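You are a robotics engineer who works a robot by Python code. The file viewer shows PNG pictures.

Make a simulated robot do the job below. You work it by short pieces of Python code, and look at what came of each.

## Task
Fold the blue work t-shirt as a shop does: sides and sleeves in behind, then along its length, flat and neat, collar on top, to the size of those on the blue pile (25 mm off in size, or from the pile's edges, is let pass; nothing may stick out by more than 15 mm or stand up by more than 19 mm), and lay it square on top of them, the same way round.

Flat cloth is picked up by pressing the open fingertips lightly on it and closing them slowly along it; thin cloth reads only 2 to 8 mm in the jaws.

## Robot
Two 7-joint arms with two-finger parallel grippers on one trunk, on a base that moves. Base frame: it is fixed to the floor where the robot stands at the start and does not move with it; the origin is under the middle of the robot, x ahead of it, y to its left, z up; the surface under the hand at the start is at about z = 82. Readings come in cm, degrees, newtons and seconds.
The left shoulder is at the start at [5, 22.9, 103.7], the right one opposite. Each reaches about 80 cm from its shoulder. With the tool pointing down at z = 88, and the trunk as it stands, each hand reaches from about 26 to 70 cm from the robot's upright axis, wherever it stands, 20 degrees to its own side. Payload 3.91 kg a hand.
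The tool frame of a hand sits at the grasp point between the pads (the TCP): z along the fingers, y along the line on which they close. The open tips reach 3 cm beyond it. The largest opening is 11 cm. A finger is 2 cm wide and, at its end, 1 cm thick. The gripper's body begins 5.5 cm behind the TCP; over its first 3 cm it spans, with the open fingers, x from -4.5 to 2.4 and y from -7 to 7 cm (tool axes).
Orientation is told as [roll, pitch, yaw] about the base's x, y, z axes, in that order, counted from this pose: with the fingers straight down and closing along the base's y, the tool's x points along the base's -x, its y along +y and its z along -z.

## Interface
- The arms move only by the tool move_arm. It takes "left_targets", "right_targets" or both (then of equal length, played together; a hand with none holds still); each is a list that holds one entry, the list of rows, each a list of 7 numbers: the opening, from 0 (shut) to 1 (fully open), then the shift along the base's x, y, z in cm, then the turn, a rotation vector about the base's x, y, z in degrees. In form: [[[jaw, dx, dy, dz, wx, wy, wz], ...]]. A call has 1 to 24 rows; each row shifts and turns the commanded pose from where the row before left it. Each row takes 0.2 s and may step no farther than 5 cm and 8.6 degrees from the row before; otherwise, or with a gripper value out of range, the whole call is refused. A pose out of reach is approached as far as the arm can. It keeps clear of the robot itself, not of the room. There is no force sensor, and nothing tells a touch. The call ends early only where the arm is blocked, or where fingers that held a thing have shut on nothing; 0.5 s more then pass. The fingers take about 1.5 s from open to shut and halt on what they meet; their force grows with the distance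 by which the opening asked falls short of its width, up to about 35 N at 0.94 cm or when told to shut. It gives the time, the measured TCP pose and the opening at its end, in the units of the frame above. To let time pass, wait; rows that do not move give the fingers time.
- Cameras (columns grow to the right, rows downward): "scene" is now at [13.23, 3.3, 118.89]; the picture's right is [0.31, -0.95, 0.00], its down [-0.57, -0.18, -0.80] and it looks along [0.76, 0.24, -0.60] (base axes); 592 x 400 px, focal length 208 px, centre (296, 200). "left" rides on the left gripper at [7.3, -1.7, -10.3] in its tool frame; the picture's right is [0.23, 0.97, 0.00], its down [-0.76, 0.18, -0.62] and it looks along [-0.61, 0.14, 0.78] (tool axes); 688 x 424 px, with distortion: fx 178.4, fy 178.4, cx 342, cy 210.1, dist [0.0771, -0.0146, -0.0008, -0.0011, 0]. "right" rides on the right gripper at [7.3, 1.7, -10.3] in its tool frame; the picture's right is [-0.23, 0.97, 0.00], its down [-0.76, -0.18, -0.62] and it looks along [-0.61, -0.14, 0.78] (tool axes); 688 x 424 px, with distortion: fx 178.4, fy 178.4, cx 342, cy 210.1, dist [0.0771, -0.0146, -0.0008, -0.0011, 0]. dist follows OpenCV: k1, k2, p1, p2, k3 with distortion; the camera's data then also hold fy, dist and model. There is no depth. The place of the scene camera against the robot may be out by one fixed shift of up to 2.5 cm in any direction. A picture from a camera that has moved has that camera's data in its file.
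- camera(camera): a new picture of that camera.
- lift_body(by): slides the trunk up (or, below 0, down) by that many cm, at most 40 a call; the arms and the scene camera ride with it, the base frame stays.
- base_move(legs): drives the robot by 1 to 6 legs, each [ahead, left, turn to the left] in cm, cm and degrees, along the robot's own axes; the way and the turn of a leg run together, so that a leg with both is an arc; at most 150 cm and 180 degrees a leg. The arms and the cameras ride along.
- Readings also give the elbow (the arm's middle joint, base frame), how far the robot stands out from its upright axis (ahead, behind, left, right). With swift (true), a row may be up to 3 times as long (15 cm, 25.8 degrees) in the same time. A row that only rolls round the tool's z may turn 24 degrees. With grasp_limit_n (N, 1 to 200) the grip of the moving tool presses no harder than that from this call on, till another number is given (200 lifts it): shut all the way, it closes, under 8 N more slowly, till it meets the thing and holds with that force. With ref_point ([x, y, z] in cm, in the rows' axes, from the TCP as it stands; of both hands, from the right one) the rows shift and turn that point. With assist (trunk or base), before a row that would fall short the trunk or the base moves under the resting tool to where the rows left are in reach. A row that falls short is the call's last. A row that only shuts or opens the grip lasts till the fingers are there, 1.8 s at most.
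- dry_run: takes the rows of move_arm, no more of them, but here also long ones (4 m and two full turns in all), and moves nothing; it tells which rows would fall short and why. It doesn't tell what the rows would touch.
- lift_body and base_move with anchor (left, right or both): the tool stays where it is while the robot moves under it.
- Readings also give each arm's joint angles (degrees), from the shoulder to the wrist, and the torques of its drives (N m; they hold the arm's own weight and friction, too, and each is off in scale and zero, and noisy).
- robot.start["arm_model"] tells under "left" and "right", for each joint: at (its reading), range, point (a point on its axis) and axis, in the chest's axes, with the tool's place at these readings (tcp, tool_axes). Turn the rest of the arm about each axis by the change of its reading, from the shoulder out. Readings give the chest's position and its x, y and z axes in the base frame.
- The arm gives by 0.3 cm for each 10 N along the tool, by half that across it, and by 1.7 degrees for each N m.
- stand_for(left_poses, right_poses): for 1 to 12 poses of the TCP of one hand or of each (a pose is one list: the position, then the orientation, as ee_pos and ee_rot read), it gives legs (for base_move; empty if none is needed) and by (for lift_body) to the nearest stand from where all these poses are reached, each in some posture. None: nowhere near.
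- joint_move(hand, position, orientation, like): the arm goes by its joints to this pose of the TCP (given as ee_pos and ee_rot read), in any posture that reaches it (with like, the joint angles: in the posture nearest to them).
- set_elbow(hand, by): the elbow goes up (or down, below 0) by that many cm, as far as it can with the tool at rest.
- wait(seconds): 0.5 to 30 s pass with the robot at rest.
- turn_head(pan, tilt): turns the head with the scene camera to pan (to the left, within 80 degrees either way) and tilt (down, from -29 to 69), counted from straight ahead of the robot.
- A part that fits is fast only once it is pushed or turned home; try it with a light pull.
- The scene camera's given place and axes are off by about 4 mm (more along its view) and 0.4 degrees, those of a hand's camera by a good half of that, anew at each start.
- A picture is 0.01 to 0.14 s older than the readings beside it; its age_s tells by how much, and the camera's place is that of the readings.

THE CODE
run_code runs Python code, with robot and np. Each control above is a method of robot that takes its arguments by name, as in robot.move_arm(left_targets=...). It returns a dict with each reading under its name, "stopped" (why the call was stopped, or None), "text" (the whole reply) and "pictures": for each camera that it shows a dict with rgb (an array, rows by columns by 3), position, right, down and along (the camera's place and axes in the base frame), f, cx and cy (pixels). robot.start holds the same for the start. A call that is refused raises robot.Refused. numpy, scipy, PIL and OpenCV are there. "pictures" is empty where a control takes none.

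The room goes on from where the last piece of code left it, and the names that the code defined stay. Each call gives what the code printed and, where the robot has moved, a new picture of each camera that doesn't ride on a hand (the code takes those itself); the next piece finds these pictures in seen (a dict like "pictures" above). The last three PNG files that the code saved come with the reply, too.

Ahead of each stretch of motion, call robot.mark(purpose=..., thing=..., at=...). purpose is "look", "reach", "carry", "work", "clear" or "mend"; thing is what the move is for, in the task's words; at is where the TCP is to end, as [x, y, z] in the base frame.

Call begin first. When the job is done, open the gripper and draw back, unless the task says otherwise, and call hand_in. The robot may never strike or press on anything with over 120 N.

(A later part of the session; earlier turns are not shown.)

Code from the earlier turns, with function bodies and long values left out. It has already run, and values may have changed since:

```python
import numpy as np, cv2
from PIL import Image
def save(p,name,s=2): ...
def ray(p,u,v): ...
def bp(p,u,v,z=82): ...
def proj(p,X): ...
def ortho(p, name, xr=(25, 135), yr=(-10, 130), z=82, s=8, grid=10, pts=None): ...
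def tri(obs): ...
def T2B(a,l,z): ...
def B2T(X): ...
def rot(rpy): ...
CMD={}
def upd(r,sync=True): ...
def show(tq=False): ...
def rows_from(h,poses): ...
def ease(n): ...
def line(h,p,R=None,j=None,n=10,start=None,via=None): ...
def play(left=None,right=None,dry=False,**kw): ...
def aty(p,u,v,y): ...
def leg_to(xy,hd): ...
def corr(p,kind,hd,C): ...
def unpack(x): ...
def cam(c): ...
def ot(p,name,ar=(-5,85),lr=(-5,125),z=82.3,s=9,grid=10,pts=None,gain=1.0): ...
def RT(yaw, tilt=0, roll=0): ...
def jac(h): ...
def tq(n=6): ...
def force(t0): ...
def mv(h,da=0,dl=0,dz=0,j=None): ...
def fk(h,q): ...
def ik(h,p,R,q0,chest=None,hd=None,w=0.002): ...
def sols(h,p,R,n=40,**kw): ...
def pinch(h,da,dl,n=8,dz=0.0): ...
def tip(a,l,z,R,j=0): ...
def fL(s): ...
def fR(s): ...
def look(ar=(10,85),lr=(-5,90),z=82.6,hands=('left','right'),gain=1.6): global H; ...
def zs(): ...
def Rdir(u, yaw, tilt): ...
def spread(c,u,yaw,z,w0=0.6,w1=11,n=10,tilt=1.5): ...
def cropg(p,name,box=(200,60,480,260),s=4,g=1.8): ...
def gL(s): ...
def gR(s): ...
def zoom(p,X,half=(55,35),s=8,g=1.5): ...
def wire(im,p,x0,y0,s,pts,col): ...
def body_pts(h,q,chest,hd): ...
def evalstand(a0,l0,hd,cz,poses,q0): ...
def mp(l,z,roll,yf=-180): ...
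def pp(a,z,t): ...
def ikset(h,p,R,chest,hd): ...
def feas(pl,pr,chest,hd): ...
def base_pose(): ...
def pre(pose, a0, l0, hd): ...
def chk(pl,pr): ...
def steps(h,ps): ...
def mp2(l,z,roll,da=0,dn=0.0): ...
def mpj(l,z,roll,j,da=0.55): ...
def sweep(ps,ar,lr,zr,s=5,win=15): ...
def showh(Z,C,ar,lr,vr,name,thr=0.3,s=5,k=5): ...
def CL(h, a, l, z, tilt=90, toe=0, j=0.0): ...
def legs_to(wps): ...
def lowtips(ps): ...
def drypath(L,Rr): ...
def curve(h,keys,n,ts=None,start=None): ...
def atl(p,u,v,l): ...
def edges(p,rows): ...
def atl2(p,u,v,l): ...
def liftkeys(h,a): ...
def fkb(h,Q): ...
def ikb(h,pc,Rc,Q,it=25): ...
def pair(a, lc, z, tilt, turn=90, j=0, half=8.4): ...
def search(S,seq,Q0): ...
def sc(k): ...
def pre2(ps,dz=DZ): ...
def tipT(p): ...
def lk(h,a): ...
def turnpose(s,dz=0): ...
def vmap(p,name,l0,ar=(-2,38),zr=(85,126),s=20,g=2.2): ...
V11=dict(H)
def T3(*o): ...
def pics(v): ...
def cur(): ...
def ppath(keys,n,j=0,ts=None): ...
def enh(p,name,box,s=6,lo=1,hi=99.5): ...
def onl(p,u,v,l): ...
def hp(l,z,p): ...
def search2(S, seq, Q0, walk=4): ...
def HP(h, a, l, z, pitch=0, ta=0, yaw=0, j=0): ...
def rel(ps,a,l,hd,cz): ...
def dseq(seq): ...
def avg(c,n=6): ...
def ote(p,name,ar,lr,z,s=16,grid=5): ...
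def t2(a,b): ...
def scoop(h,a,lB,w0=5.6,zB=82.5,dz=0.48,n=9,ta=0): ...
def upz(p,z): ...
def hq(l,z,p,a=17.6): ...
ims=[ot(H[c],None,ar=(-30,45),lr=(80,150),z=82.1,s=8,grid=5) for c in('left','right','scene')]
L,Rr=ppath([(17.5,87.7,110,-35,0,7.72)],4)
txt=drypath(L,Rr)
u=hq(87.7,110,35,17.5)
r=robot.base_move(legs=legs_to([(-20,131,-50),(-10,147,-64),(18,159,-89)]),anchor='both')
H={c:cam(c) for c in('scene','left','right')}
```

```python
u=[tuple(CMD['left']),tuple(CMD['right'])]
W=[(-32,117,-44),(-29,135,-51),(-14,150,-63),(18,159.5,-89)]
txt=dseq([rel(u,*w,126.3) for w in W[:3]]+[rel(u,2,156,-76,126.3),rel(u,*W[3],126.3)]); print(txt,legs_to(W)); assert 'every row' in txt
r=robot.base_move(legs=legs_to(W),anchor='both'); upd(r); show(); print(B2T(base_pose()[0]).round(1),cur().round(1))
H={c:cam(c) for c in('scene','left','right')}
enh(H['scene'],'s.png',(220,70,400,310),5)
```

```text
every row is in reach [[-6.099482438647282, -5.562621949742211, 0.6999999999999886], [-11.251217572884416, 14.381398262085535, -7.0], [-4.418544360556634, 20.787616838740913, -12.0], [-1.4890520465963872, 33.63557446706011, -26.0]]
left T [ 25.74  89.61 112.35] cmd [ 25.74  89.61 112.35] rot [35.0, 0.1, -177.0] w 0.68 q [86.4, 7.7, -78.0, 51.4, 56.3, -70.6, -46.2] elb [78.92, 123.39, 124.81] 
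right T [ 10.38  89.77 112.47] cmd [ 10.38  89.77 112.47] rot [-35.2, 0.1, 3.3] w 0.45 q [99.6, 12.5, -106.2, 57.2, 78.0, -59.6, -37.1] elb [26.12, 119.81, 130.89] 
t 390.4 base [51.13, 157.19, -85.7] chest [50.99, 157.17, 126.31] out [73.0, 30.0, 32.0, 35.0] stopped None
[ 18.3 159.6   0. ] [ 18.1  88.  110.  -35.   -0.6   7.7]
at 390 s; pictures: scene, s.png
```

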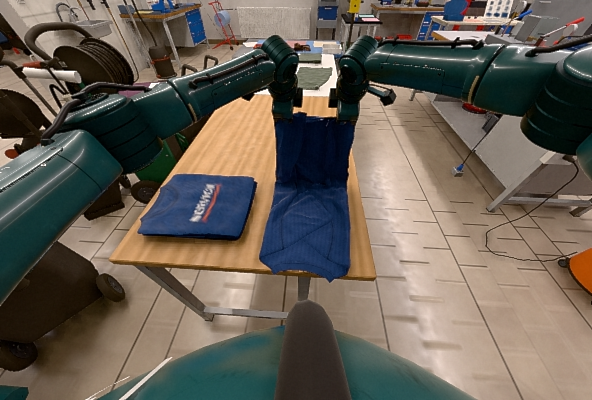

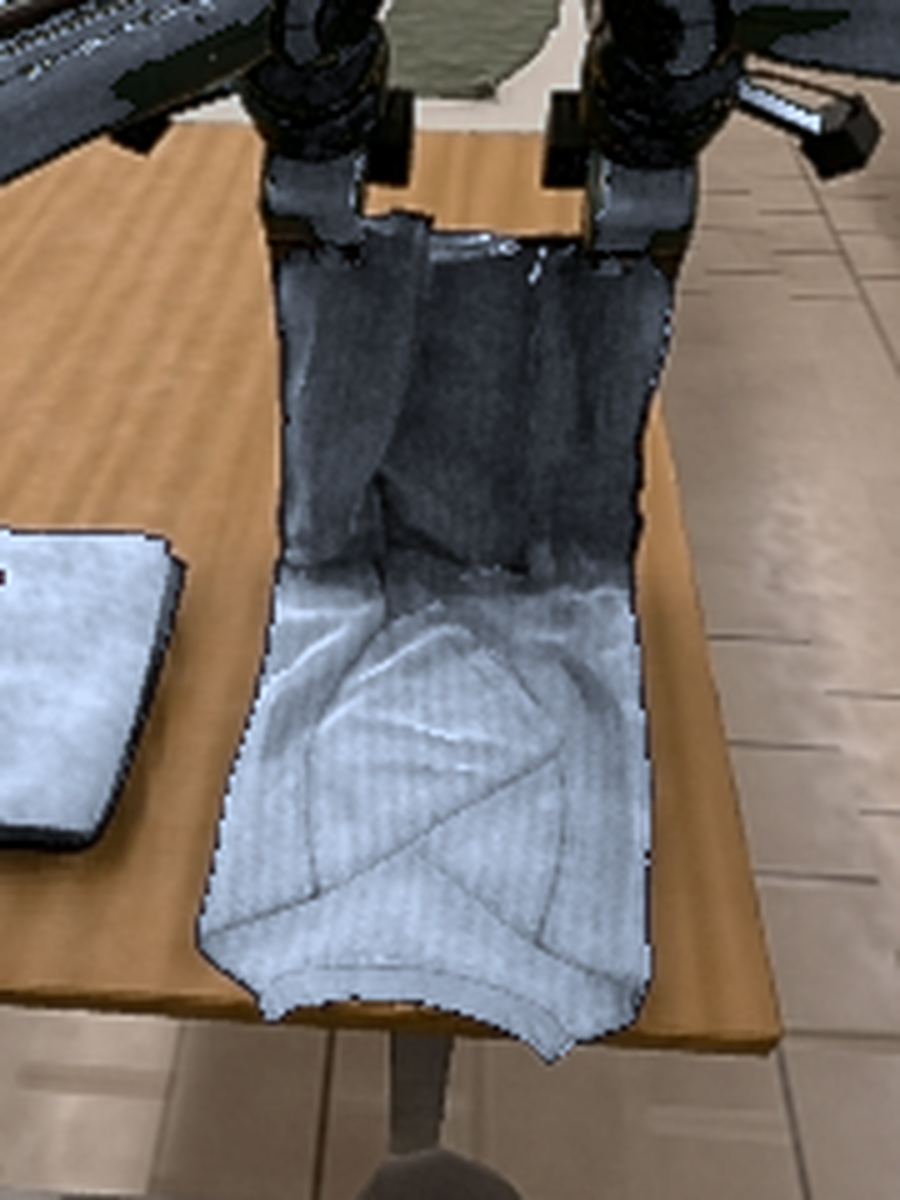

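```python
V22=dict(H)
ims=[ote(H[c],None,(-4,44),(80,128),82.6,s=11) for c in('scene','left','right')]; Image.fromarray(np.hstack(ims)).save('a.png')
def sb(u,v,z=82.6): return B2T(bp(H['scene'],220+u/5,70+v/5,z)).round(1)[:2].tolist()
print('corners',sb(198,945),sb(645,1015),'neck',sb(268,1020,82.2),sb(555,1060,81.8),'back neck',sb(400,1000),'table',sb(0,988,82.1),sb(780,1038,82.1),'sides',sb(277,600),sb(633,610))
enh(H['left'],'left.png',(0,0,440,300),3); enh(H['right'],'right.png',(250,0,688,300),3)
```

```text
corners [30.7, 120.1] [5.2, 122.4] neck [26.1, 124.1] [10.2, 125.0] back neck [18.9, 122.6] table [41.6, 123.3] [-2.2, 122.9] sides [30.1, 91.8] [3.0, 90.7]
at 390 s; pictures: a.png, left.png, right.png
```

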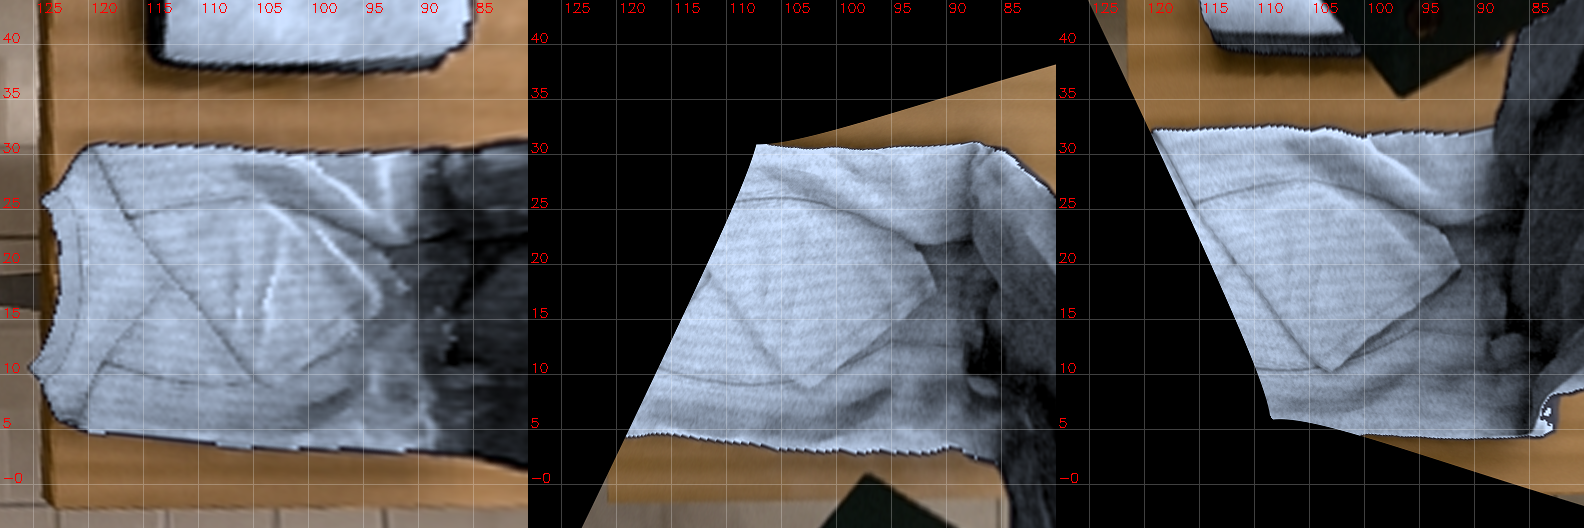

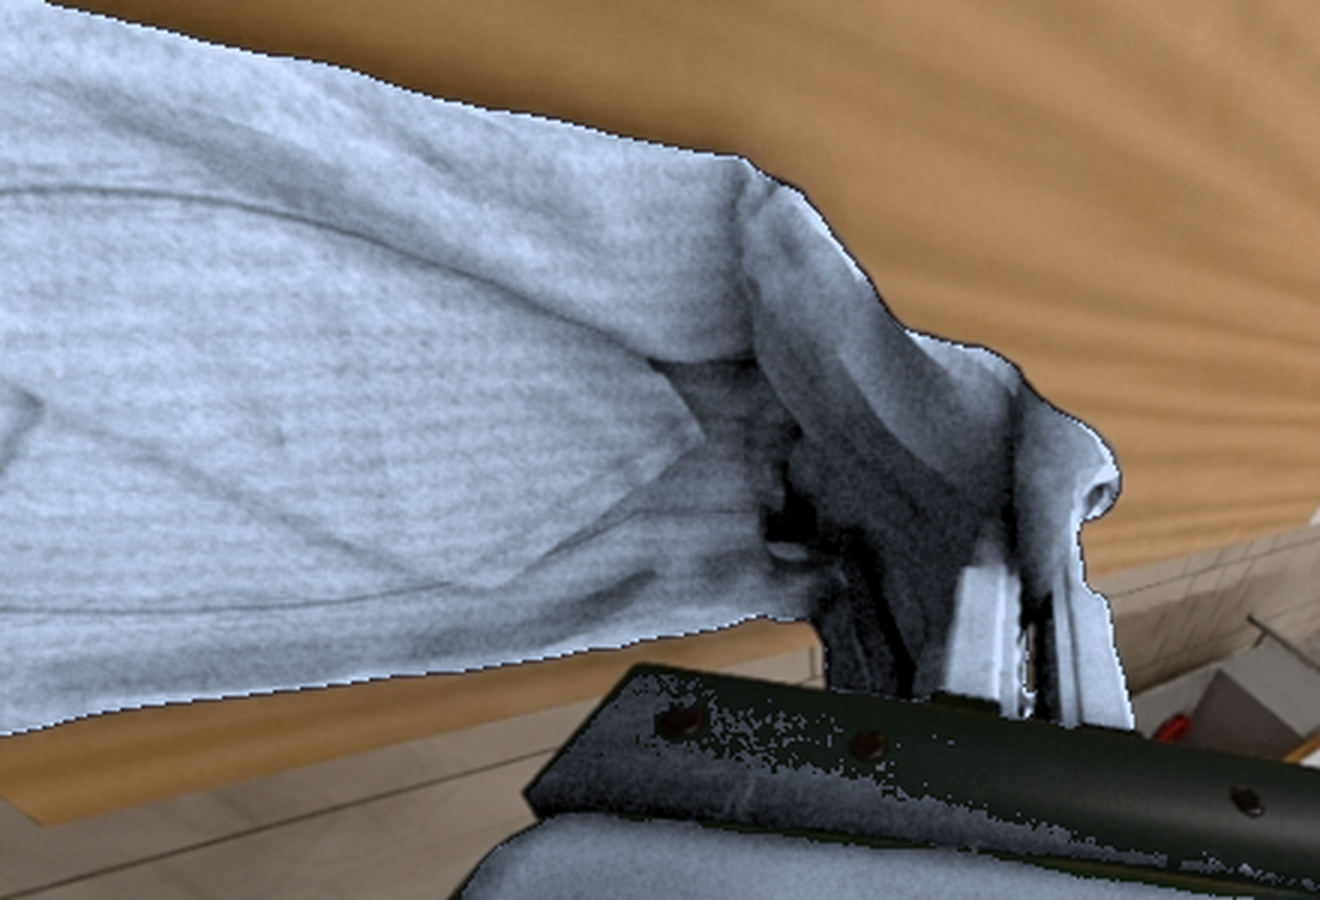

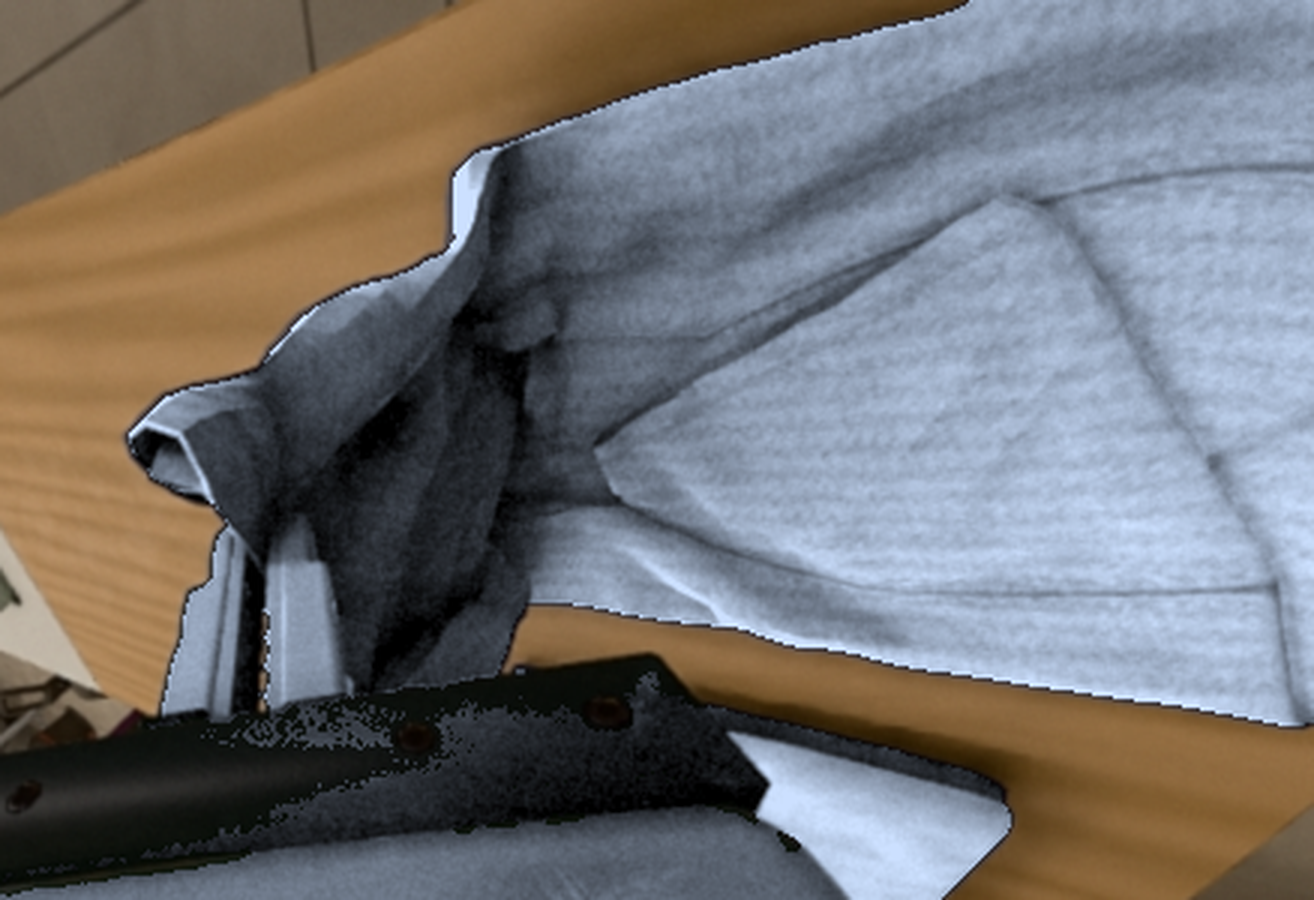

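```python
keys=[(18.1,92,106,-42,-1.5,7.72),(18.3,100,99.5,-51,-2.5,7.72),(18.6,108,93.3,-58,-3.5,7.72),(18.8,113,88.6,-63,-4,7.72),(18.8,115.2,85.8,-65,-4,7.72)]
L,Rr=ppath(keys,20,ts=[0,.15,.42,.68,.87,1]); txt=drypath(L,Rr); print(steps('left',L),txt); assert 'every row' in txt
robot.mark(purpose='work',thing='blue work t-shirt (fold along its length)',at=[float(x) for x in L[-1][0]])
r=play(L,Rr); show()
H={c:cam(c) for c in('scene','left','right')}; V23=dict(H)
enh(H['left'],'left.png',(180,20,480,250),4); enh(H['right'],'right.png',(210,20,510,250),4); enh(H['scene'],'s.png',(245,160,385,300),8)
```

```text
(np.float64(2.52), np.float64(1.97)) every row is in reach
left T [ 26.65 117.46  87.08] cmd [ 26.69 117.37  87.07] rot [65.1, 0.1, 179.5] w 0.68 q [45.7, 30.4, -105.3, 106.6, -28.1, -78.5, 16.3] elb [89.7, 135.8, 106.6] 
right T [ 11.28 118.51  87.1 ] cmd [ 11.29 118.45  87.07] rot [-64.8, -0.1, -0.7] w 0.43 q [61.2, 17.9, -125.5, 105.6, -10.6, -96.8, 36.4] elb [22.61, 124.09, 110.88] 
t 395.6 base [51.13, 157.2, -85.7] chest [50.95, 157.21, 126.34] out [45.0, 30.0, 43.0, 37.0] stopped None
at 396 s; pictures: scene, left.png, right.png, s.png
```

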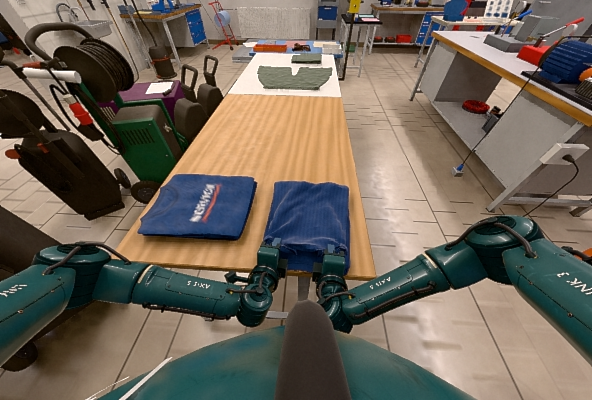

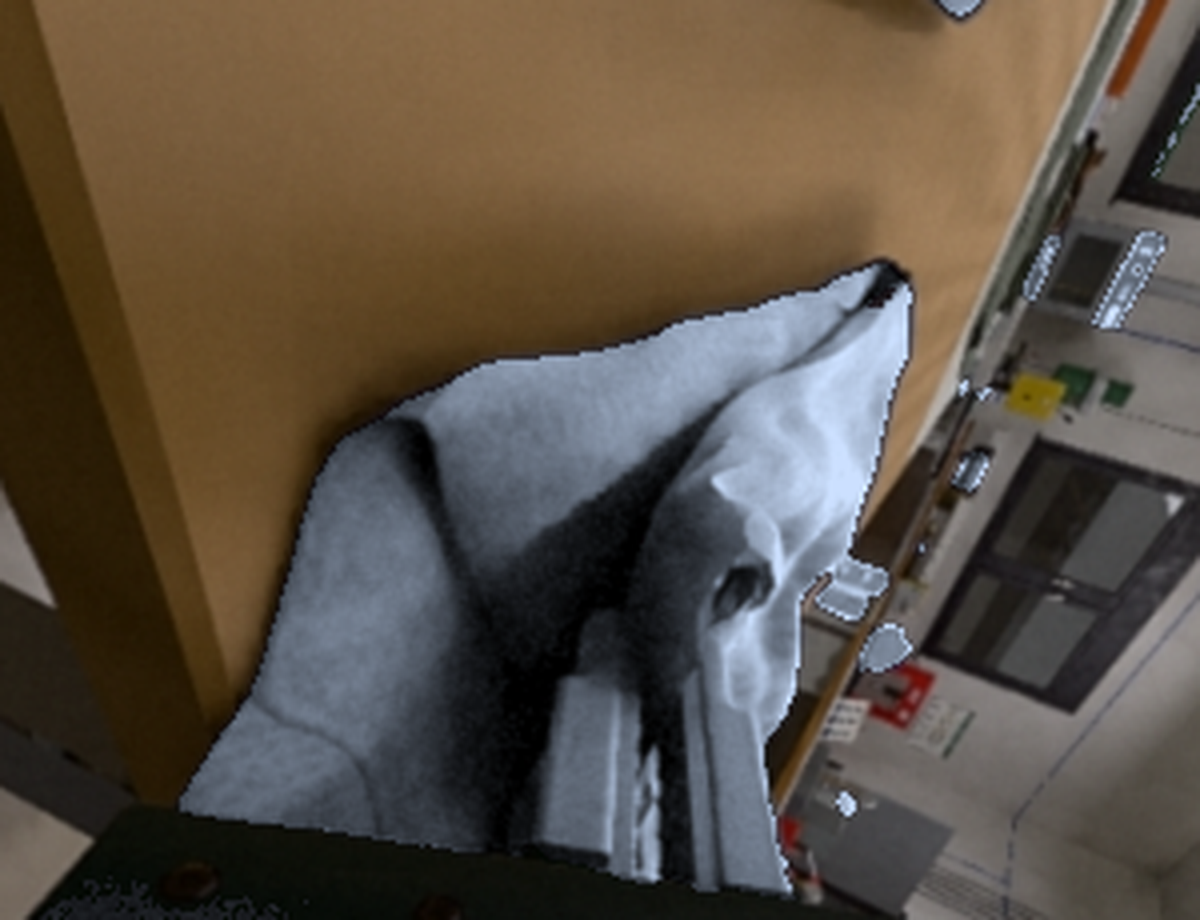

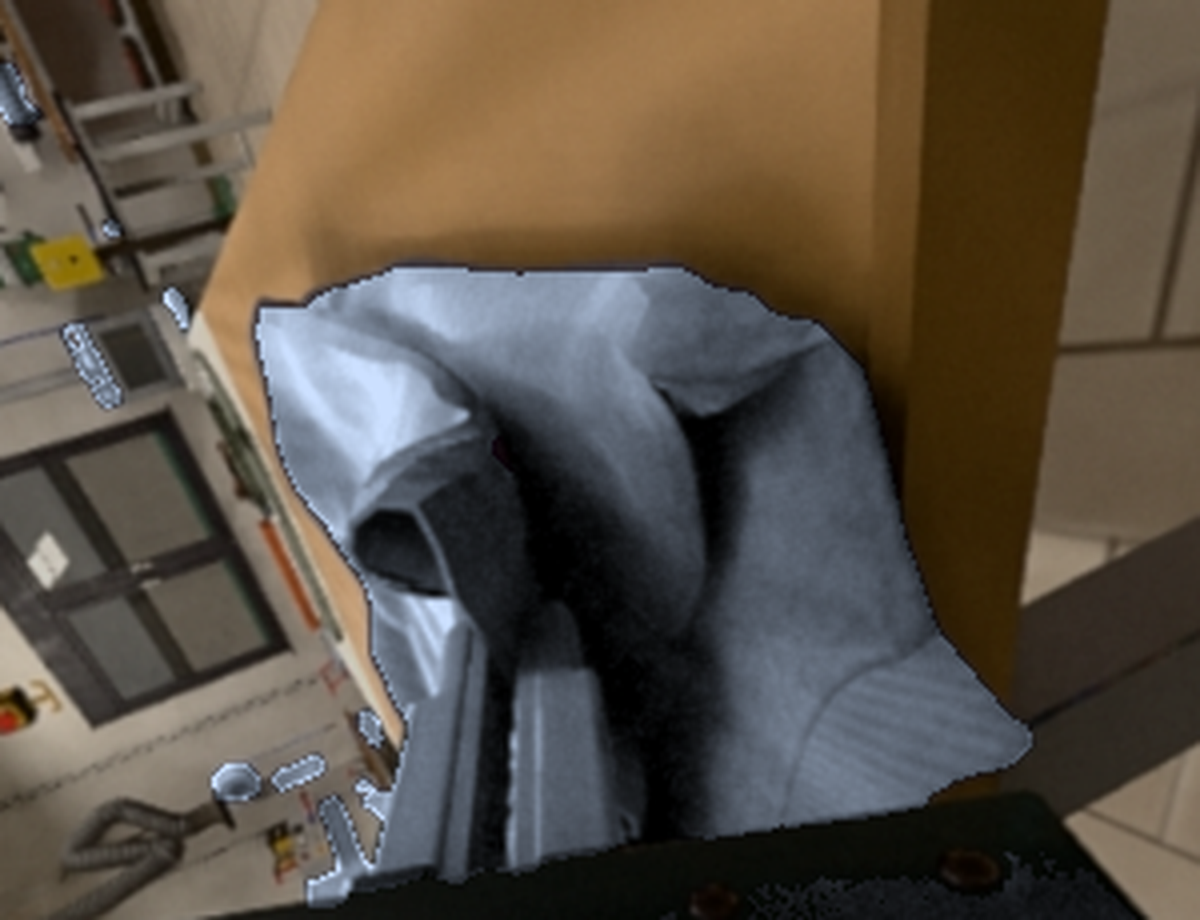

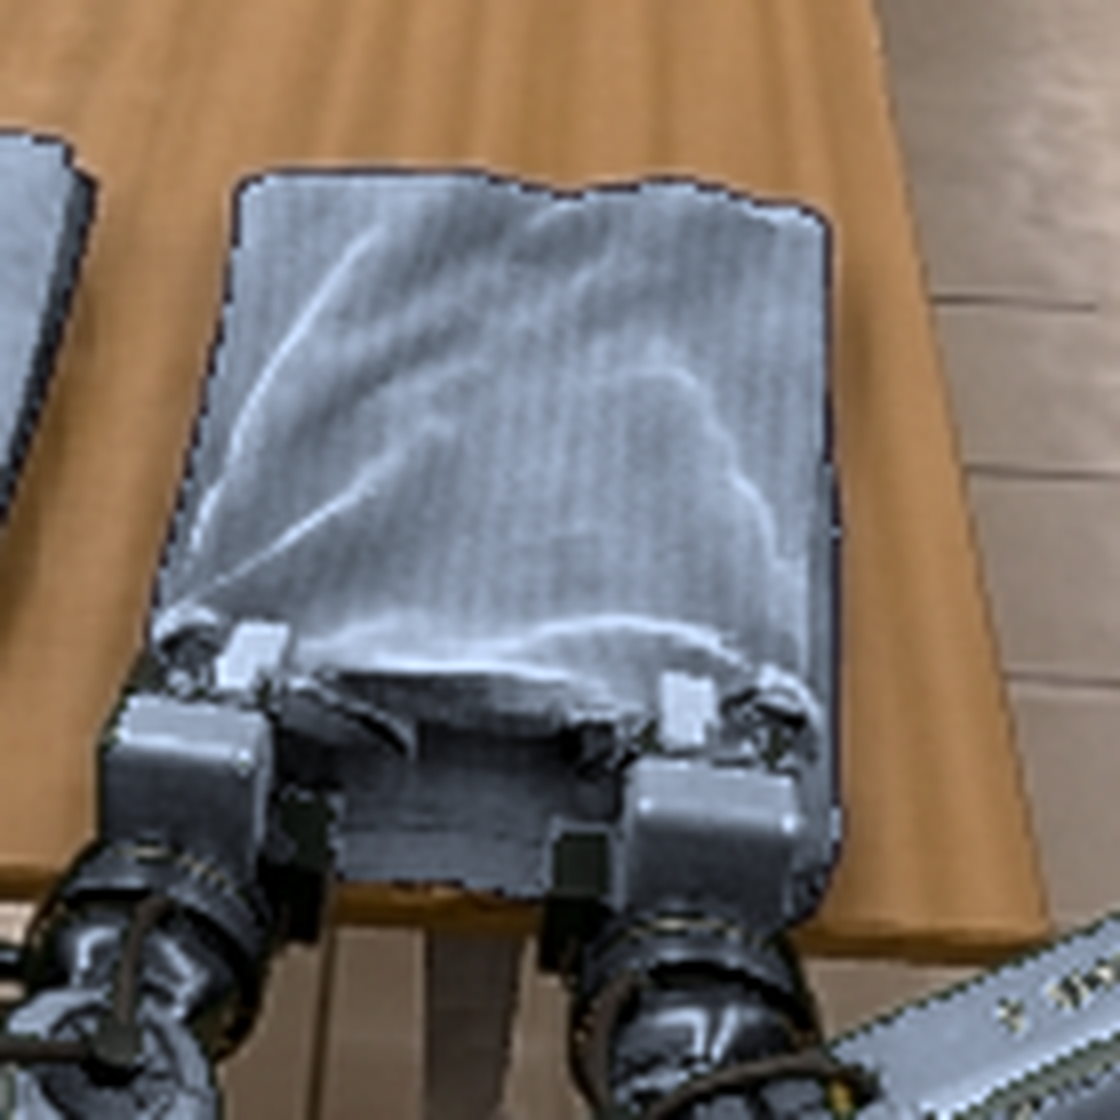

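```python
import inspect,time
show()
```

```text
left T [ 26.65 117.46  87.08] cmd [ 26.69 117.37  87.07] rot [65.1, 0.1, 179.5] w 0.68 q [45.7, 30.4, -105.3, 106.6, -28.1, -78.5, 16.3] elb [89.7, 135.8, 106.6] 
right T [ 11.28 118.51  87.1 ] cmd [ 11.29 118.45  87.07] rot [-64.8, -0.1, -0.7] w 0.43 q [61.2, 17.9, -125.5, 105.6, -10.6, -96.8, 36.4] elb [22.61, 124.09, 110.88] 
t 395.6 base [51.13, 157.2, -85.7] chest [50.95, 157.21, 126.34] out [45.0, 30.0, 43.0, 37.0] stopped None
at 396 s; pictures: none, as the robot has not moved
```

```python
V={c:avg(c) for c in('scene','left','right')}
cropg(V['scene'],'s.png',box=(170,110,430,330),s=4,g=1.5)
q=dict(V['left']); q['rgb']=np.clip(q['rgb']*1.4,0,255); save(q,'l.png')
q=dict(V['right']); q['rgb']=np.clip(q['rgb']*1.4,0,255); save(q,'r.png')
for c in V: print(c,B2T(np.array(V[c]['position'])).round(1))
```

```text
scene [ 18.5 147.3 139.1]
left [ 34.9 126.8  89.8]
right [  4.8 129.5  89.2]
at 397 s; pictures: s.png, l.png, r.png
```

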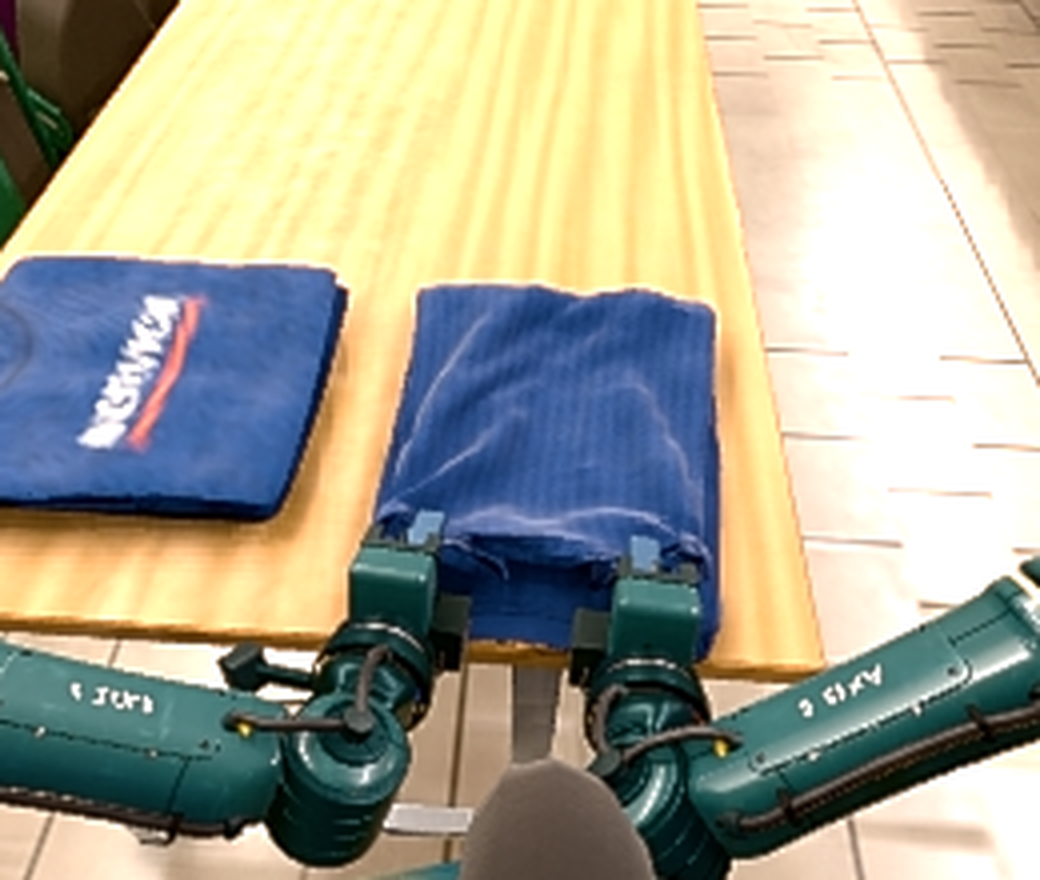

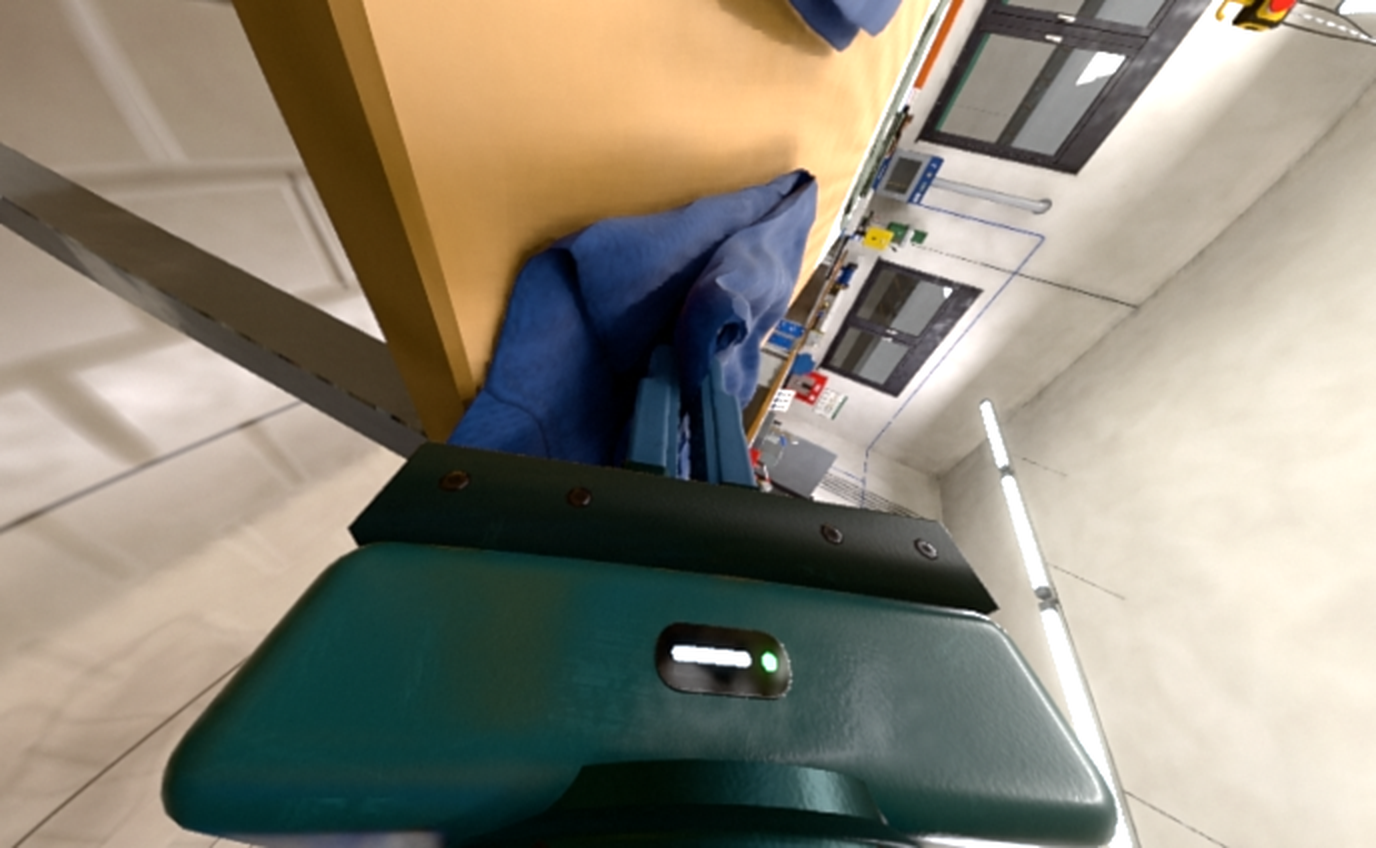

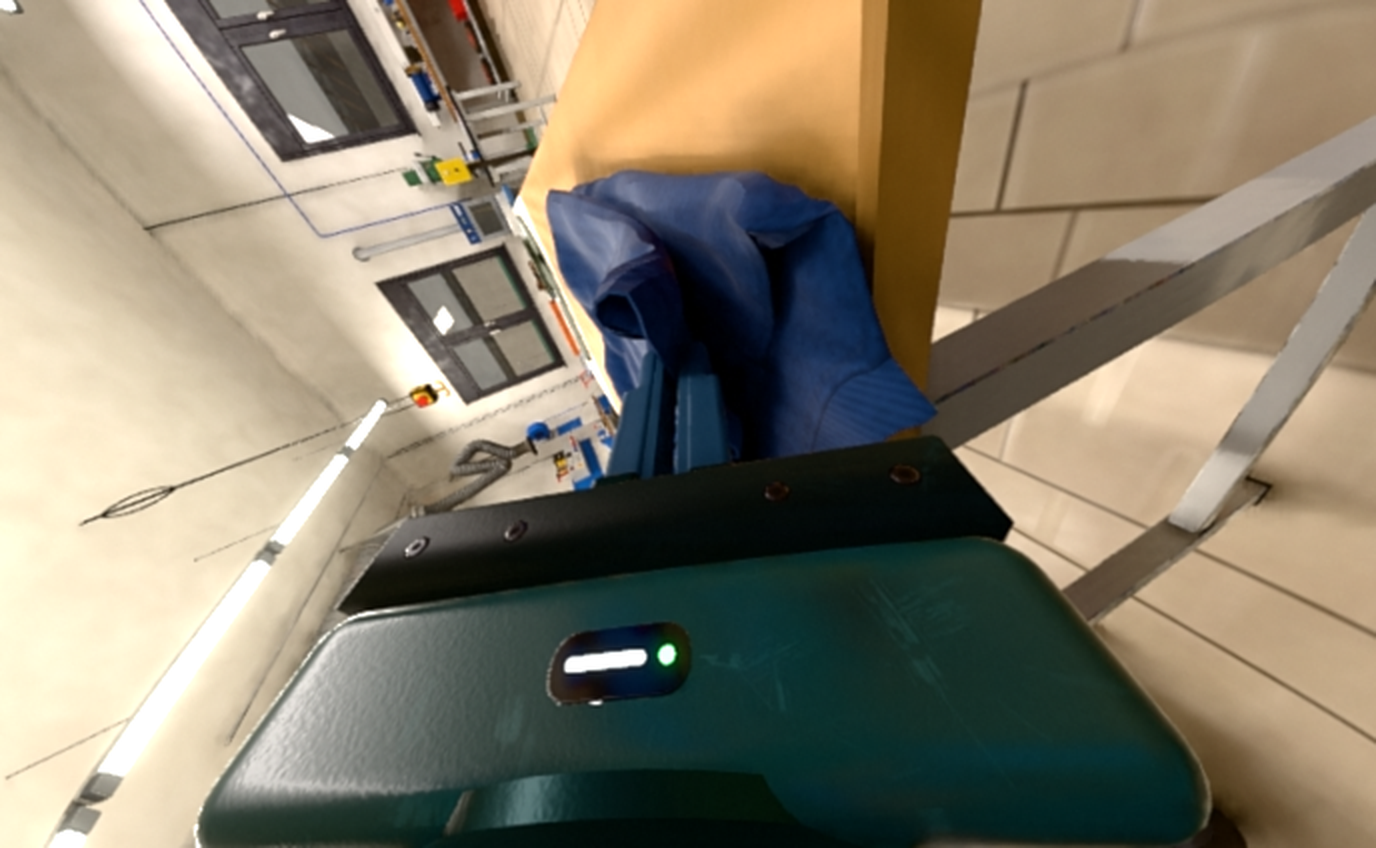

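```python
ote(V['scene'],'m.png',ar=(-2,76),lr=(78,130),z=83.3,s=14,grid=5)
enh(V['scene'],'e.png',(255,170,365,285),s=9)
```

```text
at 397 s; pictures: m.png, e.png
```

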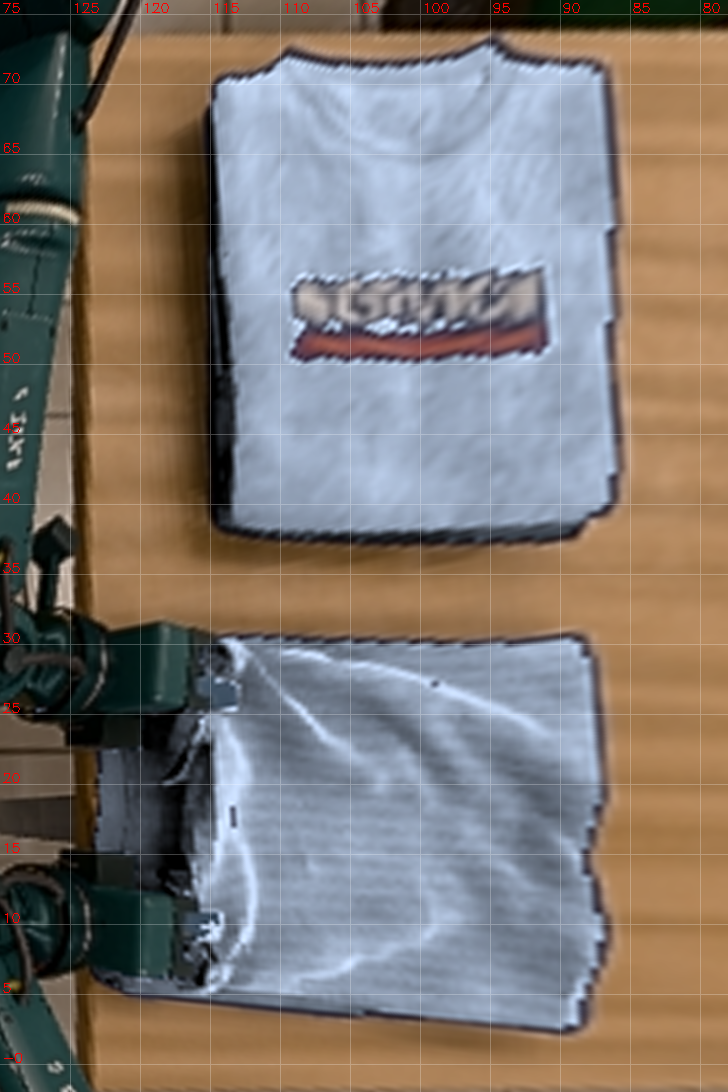

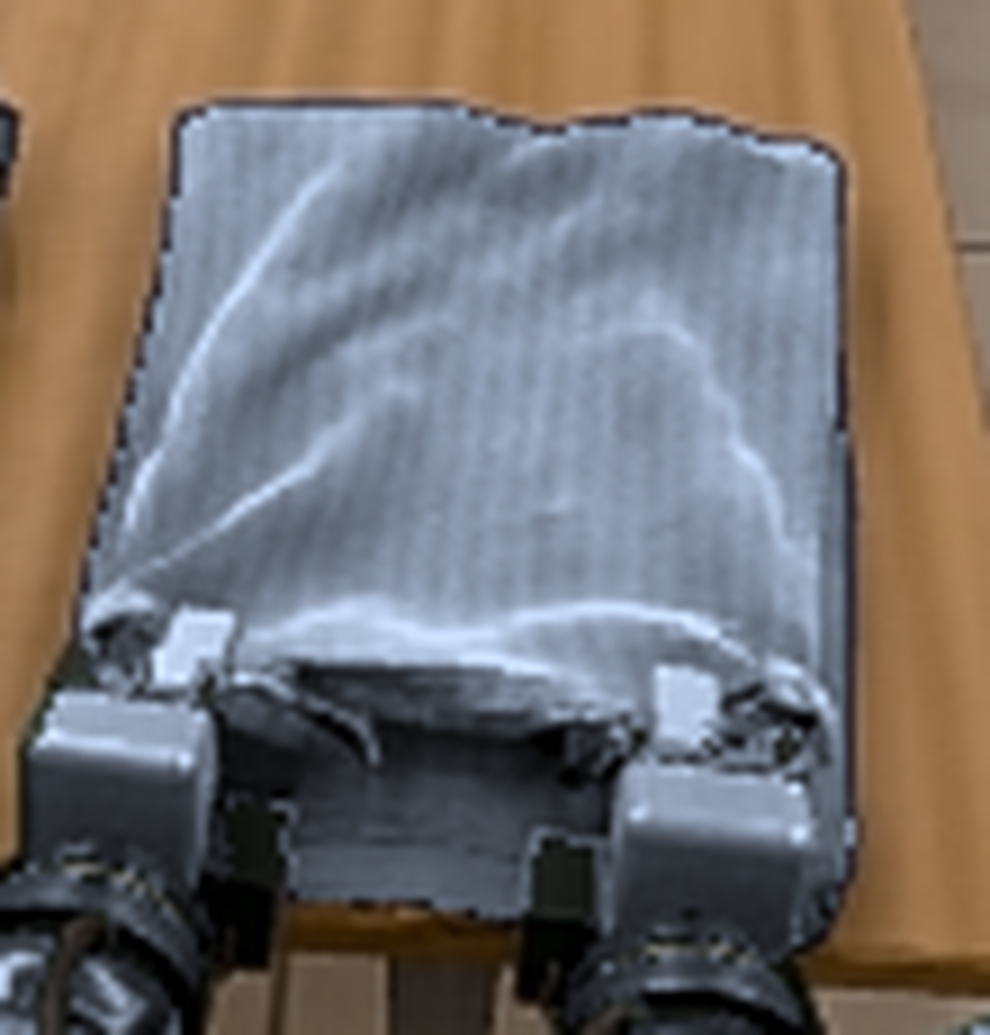

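```python
print(cur().round(2))
L,Rr=ppath([(18.85,116.9,85.2,-65,-7.5,7.78)],5)
print([tipT(p).round(2) for p in (L[-1],Rr[-1])])
def opn(p,w0,w1,n):
    y=p[1].apply([0,1,0]); y=y*np.sign(y[2])
    return [(p[0]+y*(w-w0)/2,p[1],w/11) for w in np.linspace(w0,w1,n+1)[1:]]
L2=opn(L[-1],0.6,4.4,5); R2=opn(Rr[-1],0.5,4.4,5)
LL=L+[L[-1]]+L2; RR=Rr+[Rr[-1]]+R2
print(steps('left',LL),steps('right',RR)); t=drypath(LL,RR); print(t)
```

```text
[ 18.8  115.2   85.8  -65.    -4.     7.72]
[array([ 26.56, 115.88,  85.2 ]), array([ 11.14, 117.92,  85.2 ])]
(np.float64(0.38), np.float64(0.87)) (np.float64(0.56), np.float64(0.87))
every row is in reach
at 397 s; pictures: scene
```

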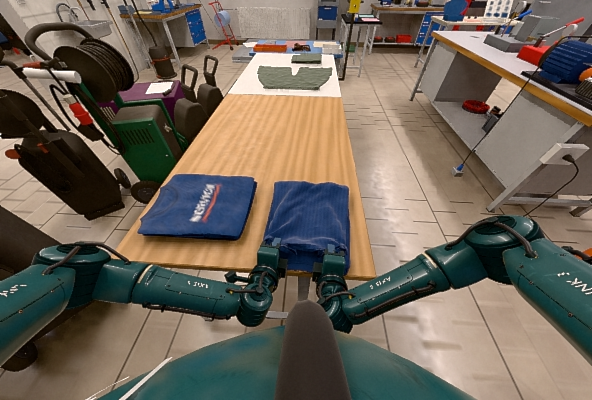

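```python
robot.mark(purpose='work',thing='blue work t-shirt: lay the hem on the shoulders',at=[float(x) for x in LL[-1][0]])
r=play(LL,RR); show()
V={c:avg(c) for c in('scene','left','right')}; V24=V
enh(V['scene'],'e.png',(255,170,365,285),s=9)
cropg(V['left'],'l.png',box=(180,60,460,260),s=4,g=1.6); cropg(V['right'],'r.png',box=(220,60,500,260),s=4,g=1.6)
```

```text
left T [ 26.78 117.81  88.22] cmd [ 26.81 117.78  88.19] rot [64.8, 0.1, 175.8] w 4.39 q [47.1, 33.2, -105.8, 110.2, -28.3, -75.6, 14.6] elb [91.0, 136.0, 107.6] 
right T [ 11.36 119.9   88.3 ] cmd [ 11.38 119.79  88.24] rot [-64.9, 0.0, -4.0] w 4.41 q [57.4, 18.7, -120.5, 108.0, -11.9, -102.1, 32.8] elb [22.21, 125.11, 109.41] 
t 399.5 base [51.13, 157.2, -85.7] chest [50.91, 157.21, 126.36] out [46.0, 30.0, 45.0, 38.0] stopped None
at 400 s; pictures: scene, e.png, l.png, r.png
```

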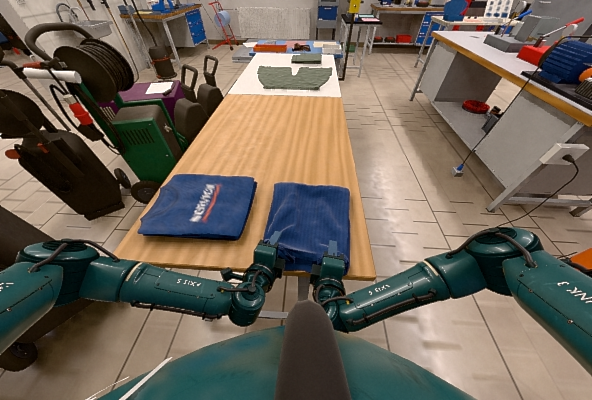

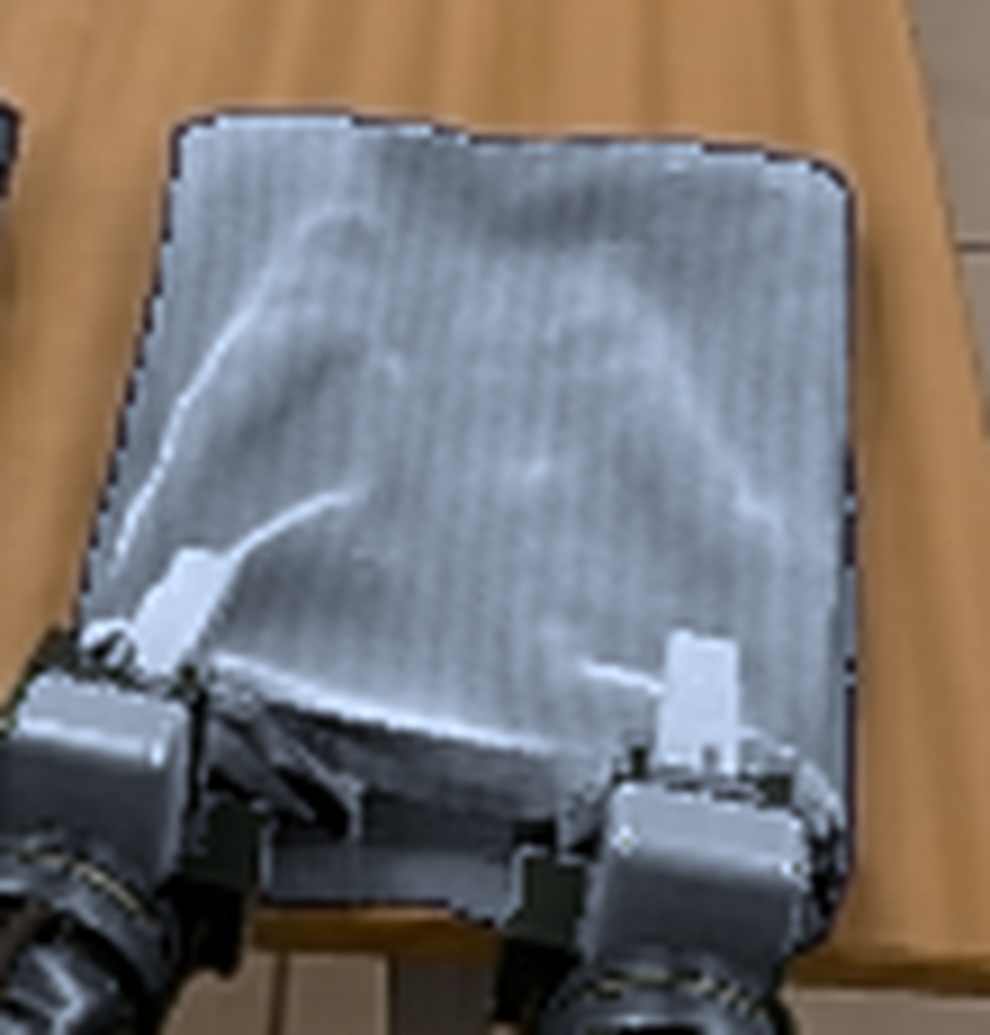

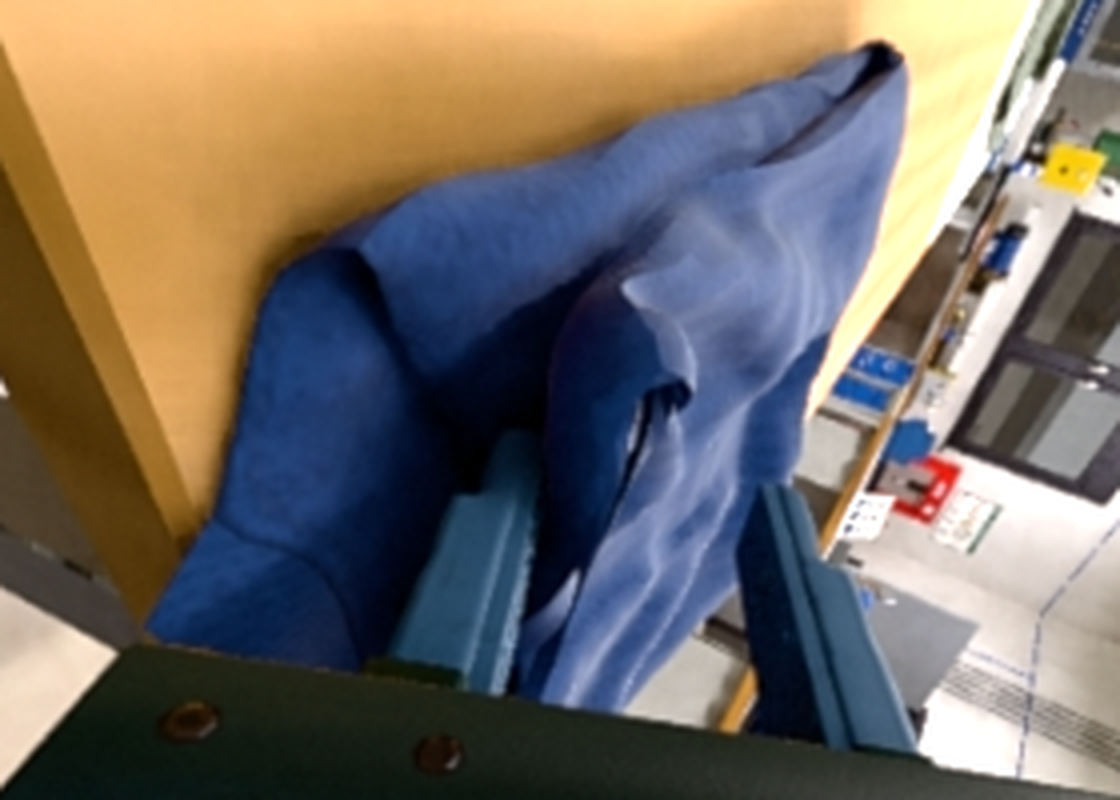

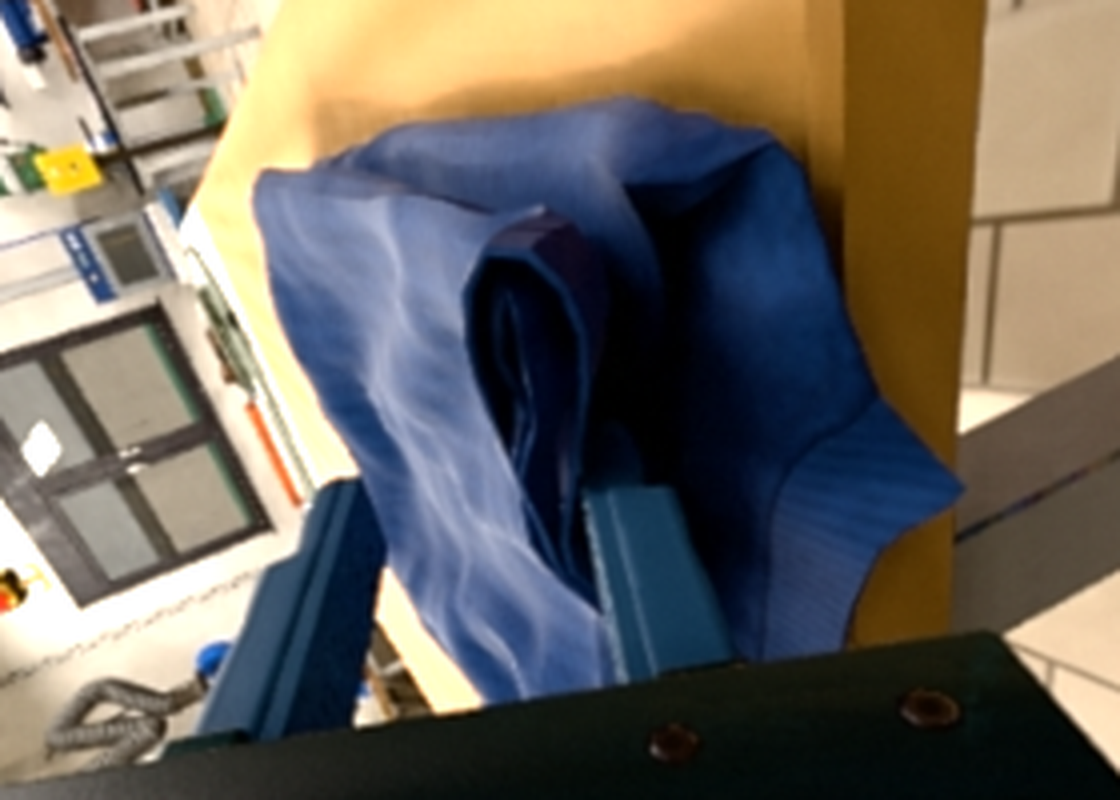

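```python
show()
V=V24
ote(V['scene'],'m.png',ar=(-2,40),lr=(80,128),z=84.2,s=20,grid=5)
enh(V['left'],'l.png',(200,60,440,250),s=5); enh(V['right'],'r.png',(260,70,480,250),s=5)
```

```text
left T [ 26.78 117.81  88.22] cmd [ 26.81 117.78  88.19] rot [64.8, 0.1, 175.8] w 4.39 q [47.1, 33.2, -105.8, 110.2, -28.3, -75.6, 14.6] elb [91.0, 136.0, 107.6] 
right T [ 11.36 119.9   88.3 ] cmd [ 11.38 119.79  88.24] rot [-64.9, 0.0, -4.0] w 4.41 q [57.4, 18.7, -120.5, 108.0, -11.9, -102.1, 32.8] elb [22.21, 125.11, 109.41] 
t 399.5 base [51.13, 157.2, -85.7] chest [50.91, 157.21, 126.36] out [46.0, 30.0, 45.0, 38.0] stopped None
at 400 s; pictures: m.png, l.png, r.png
```

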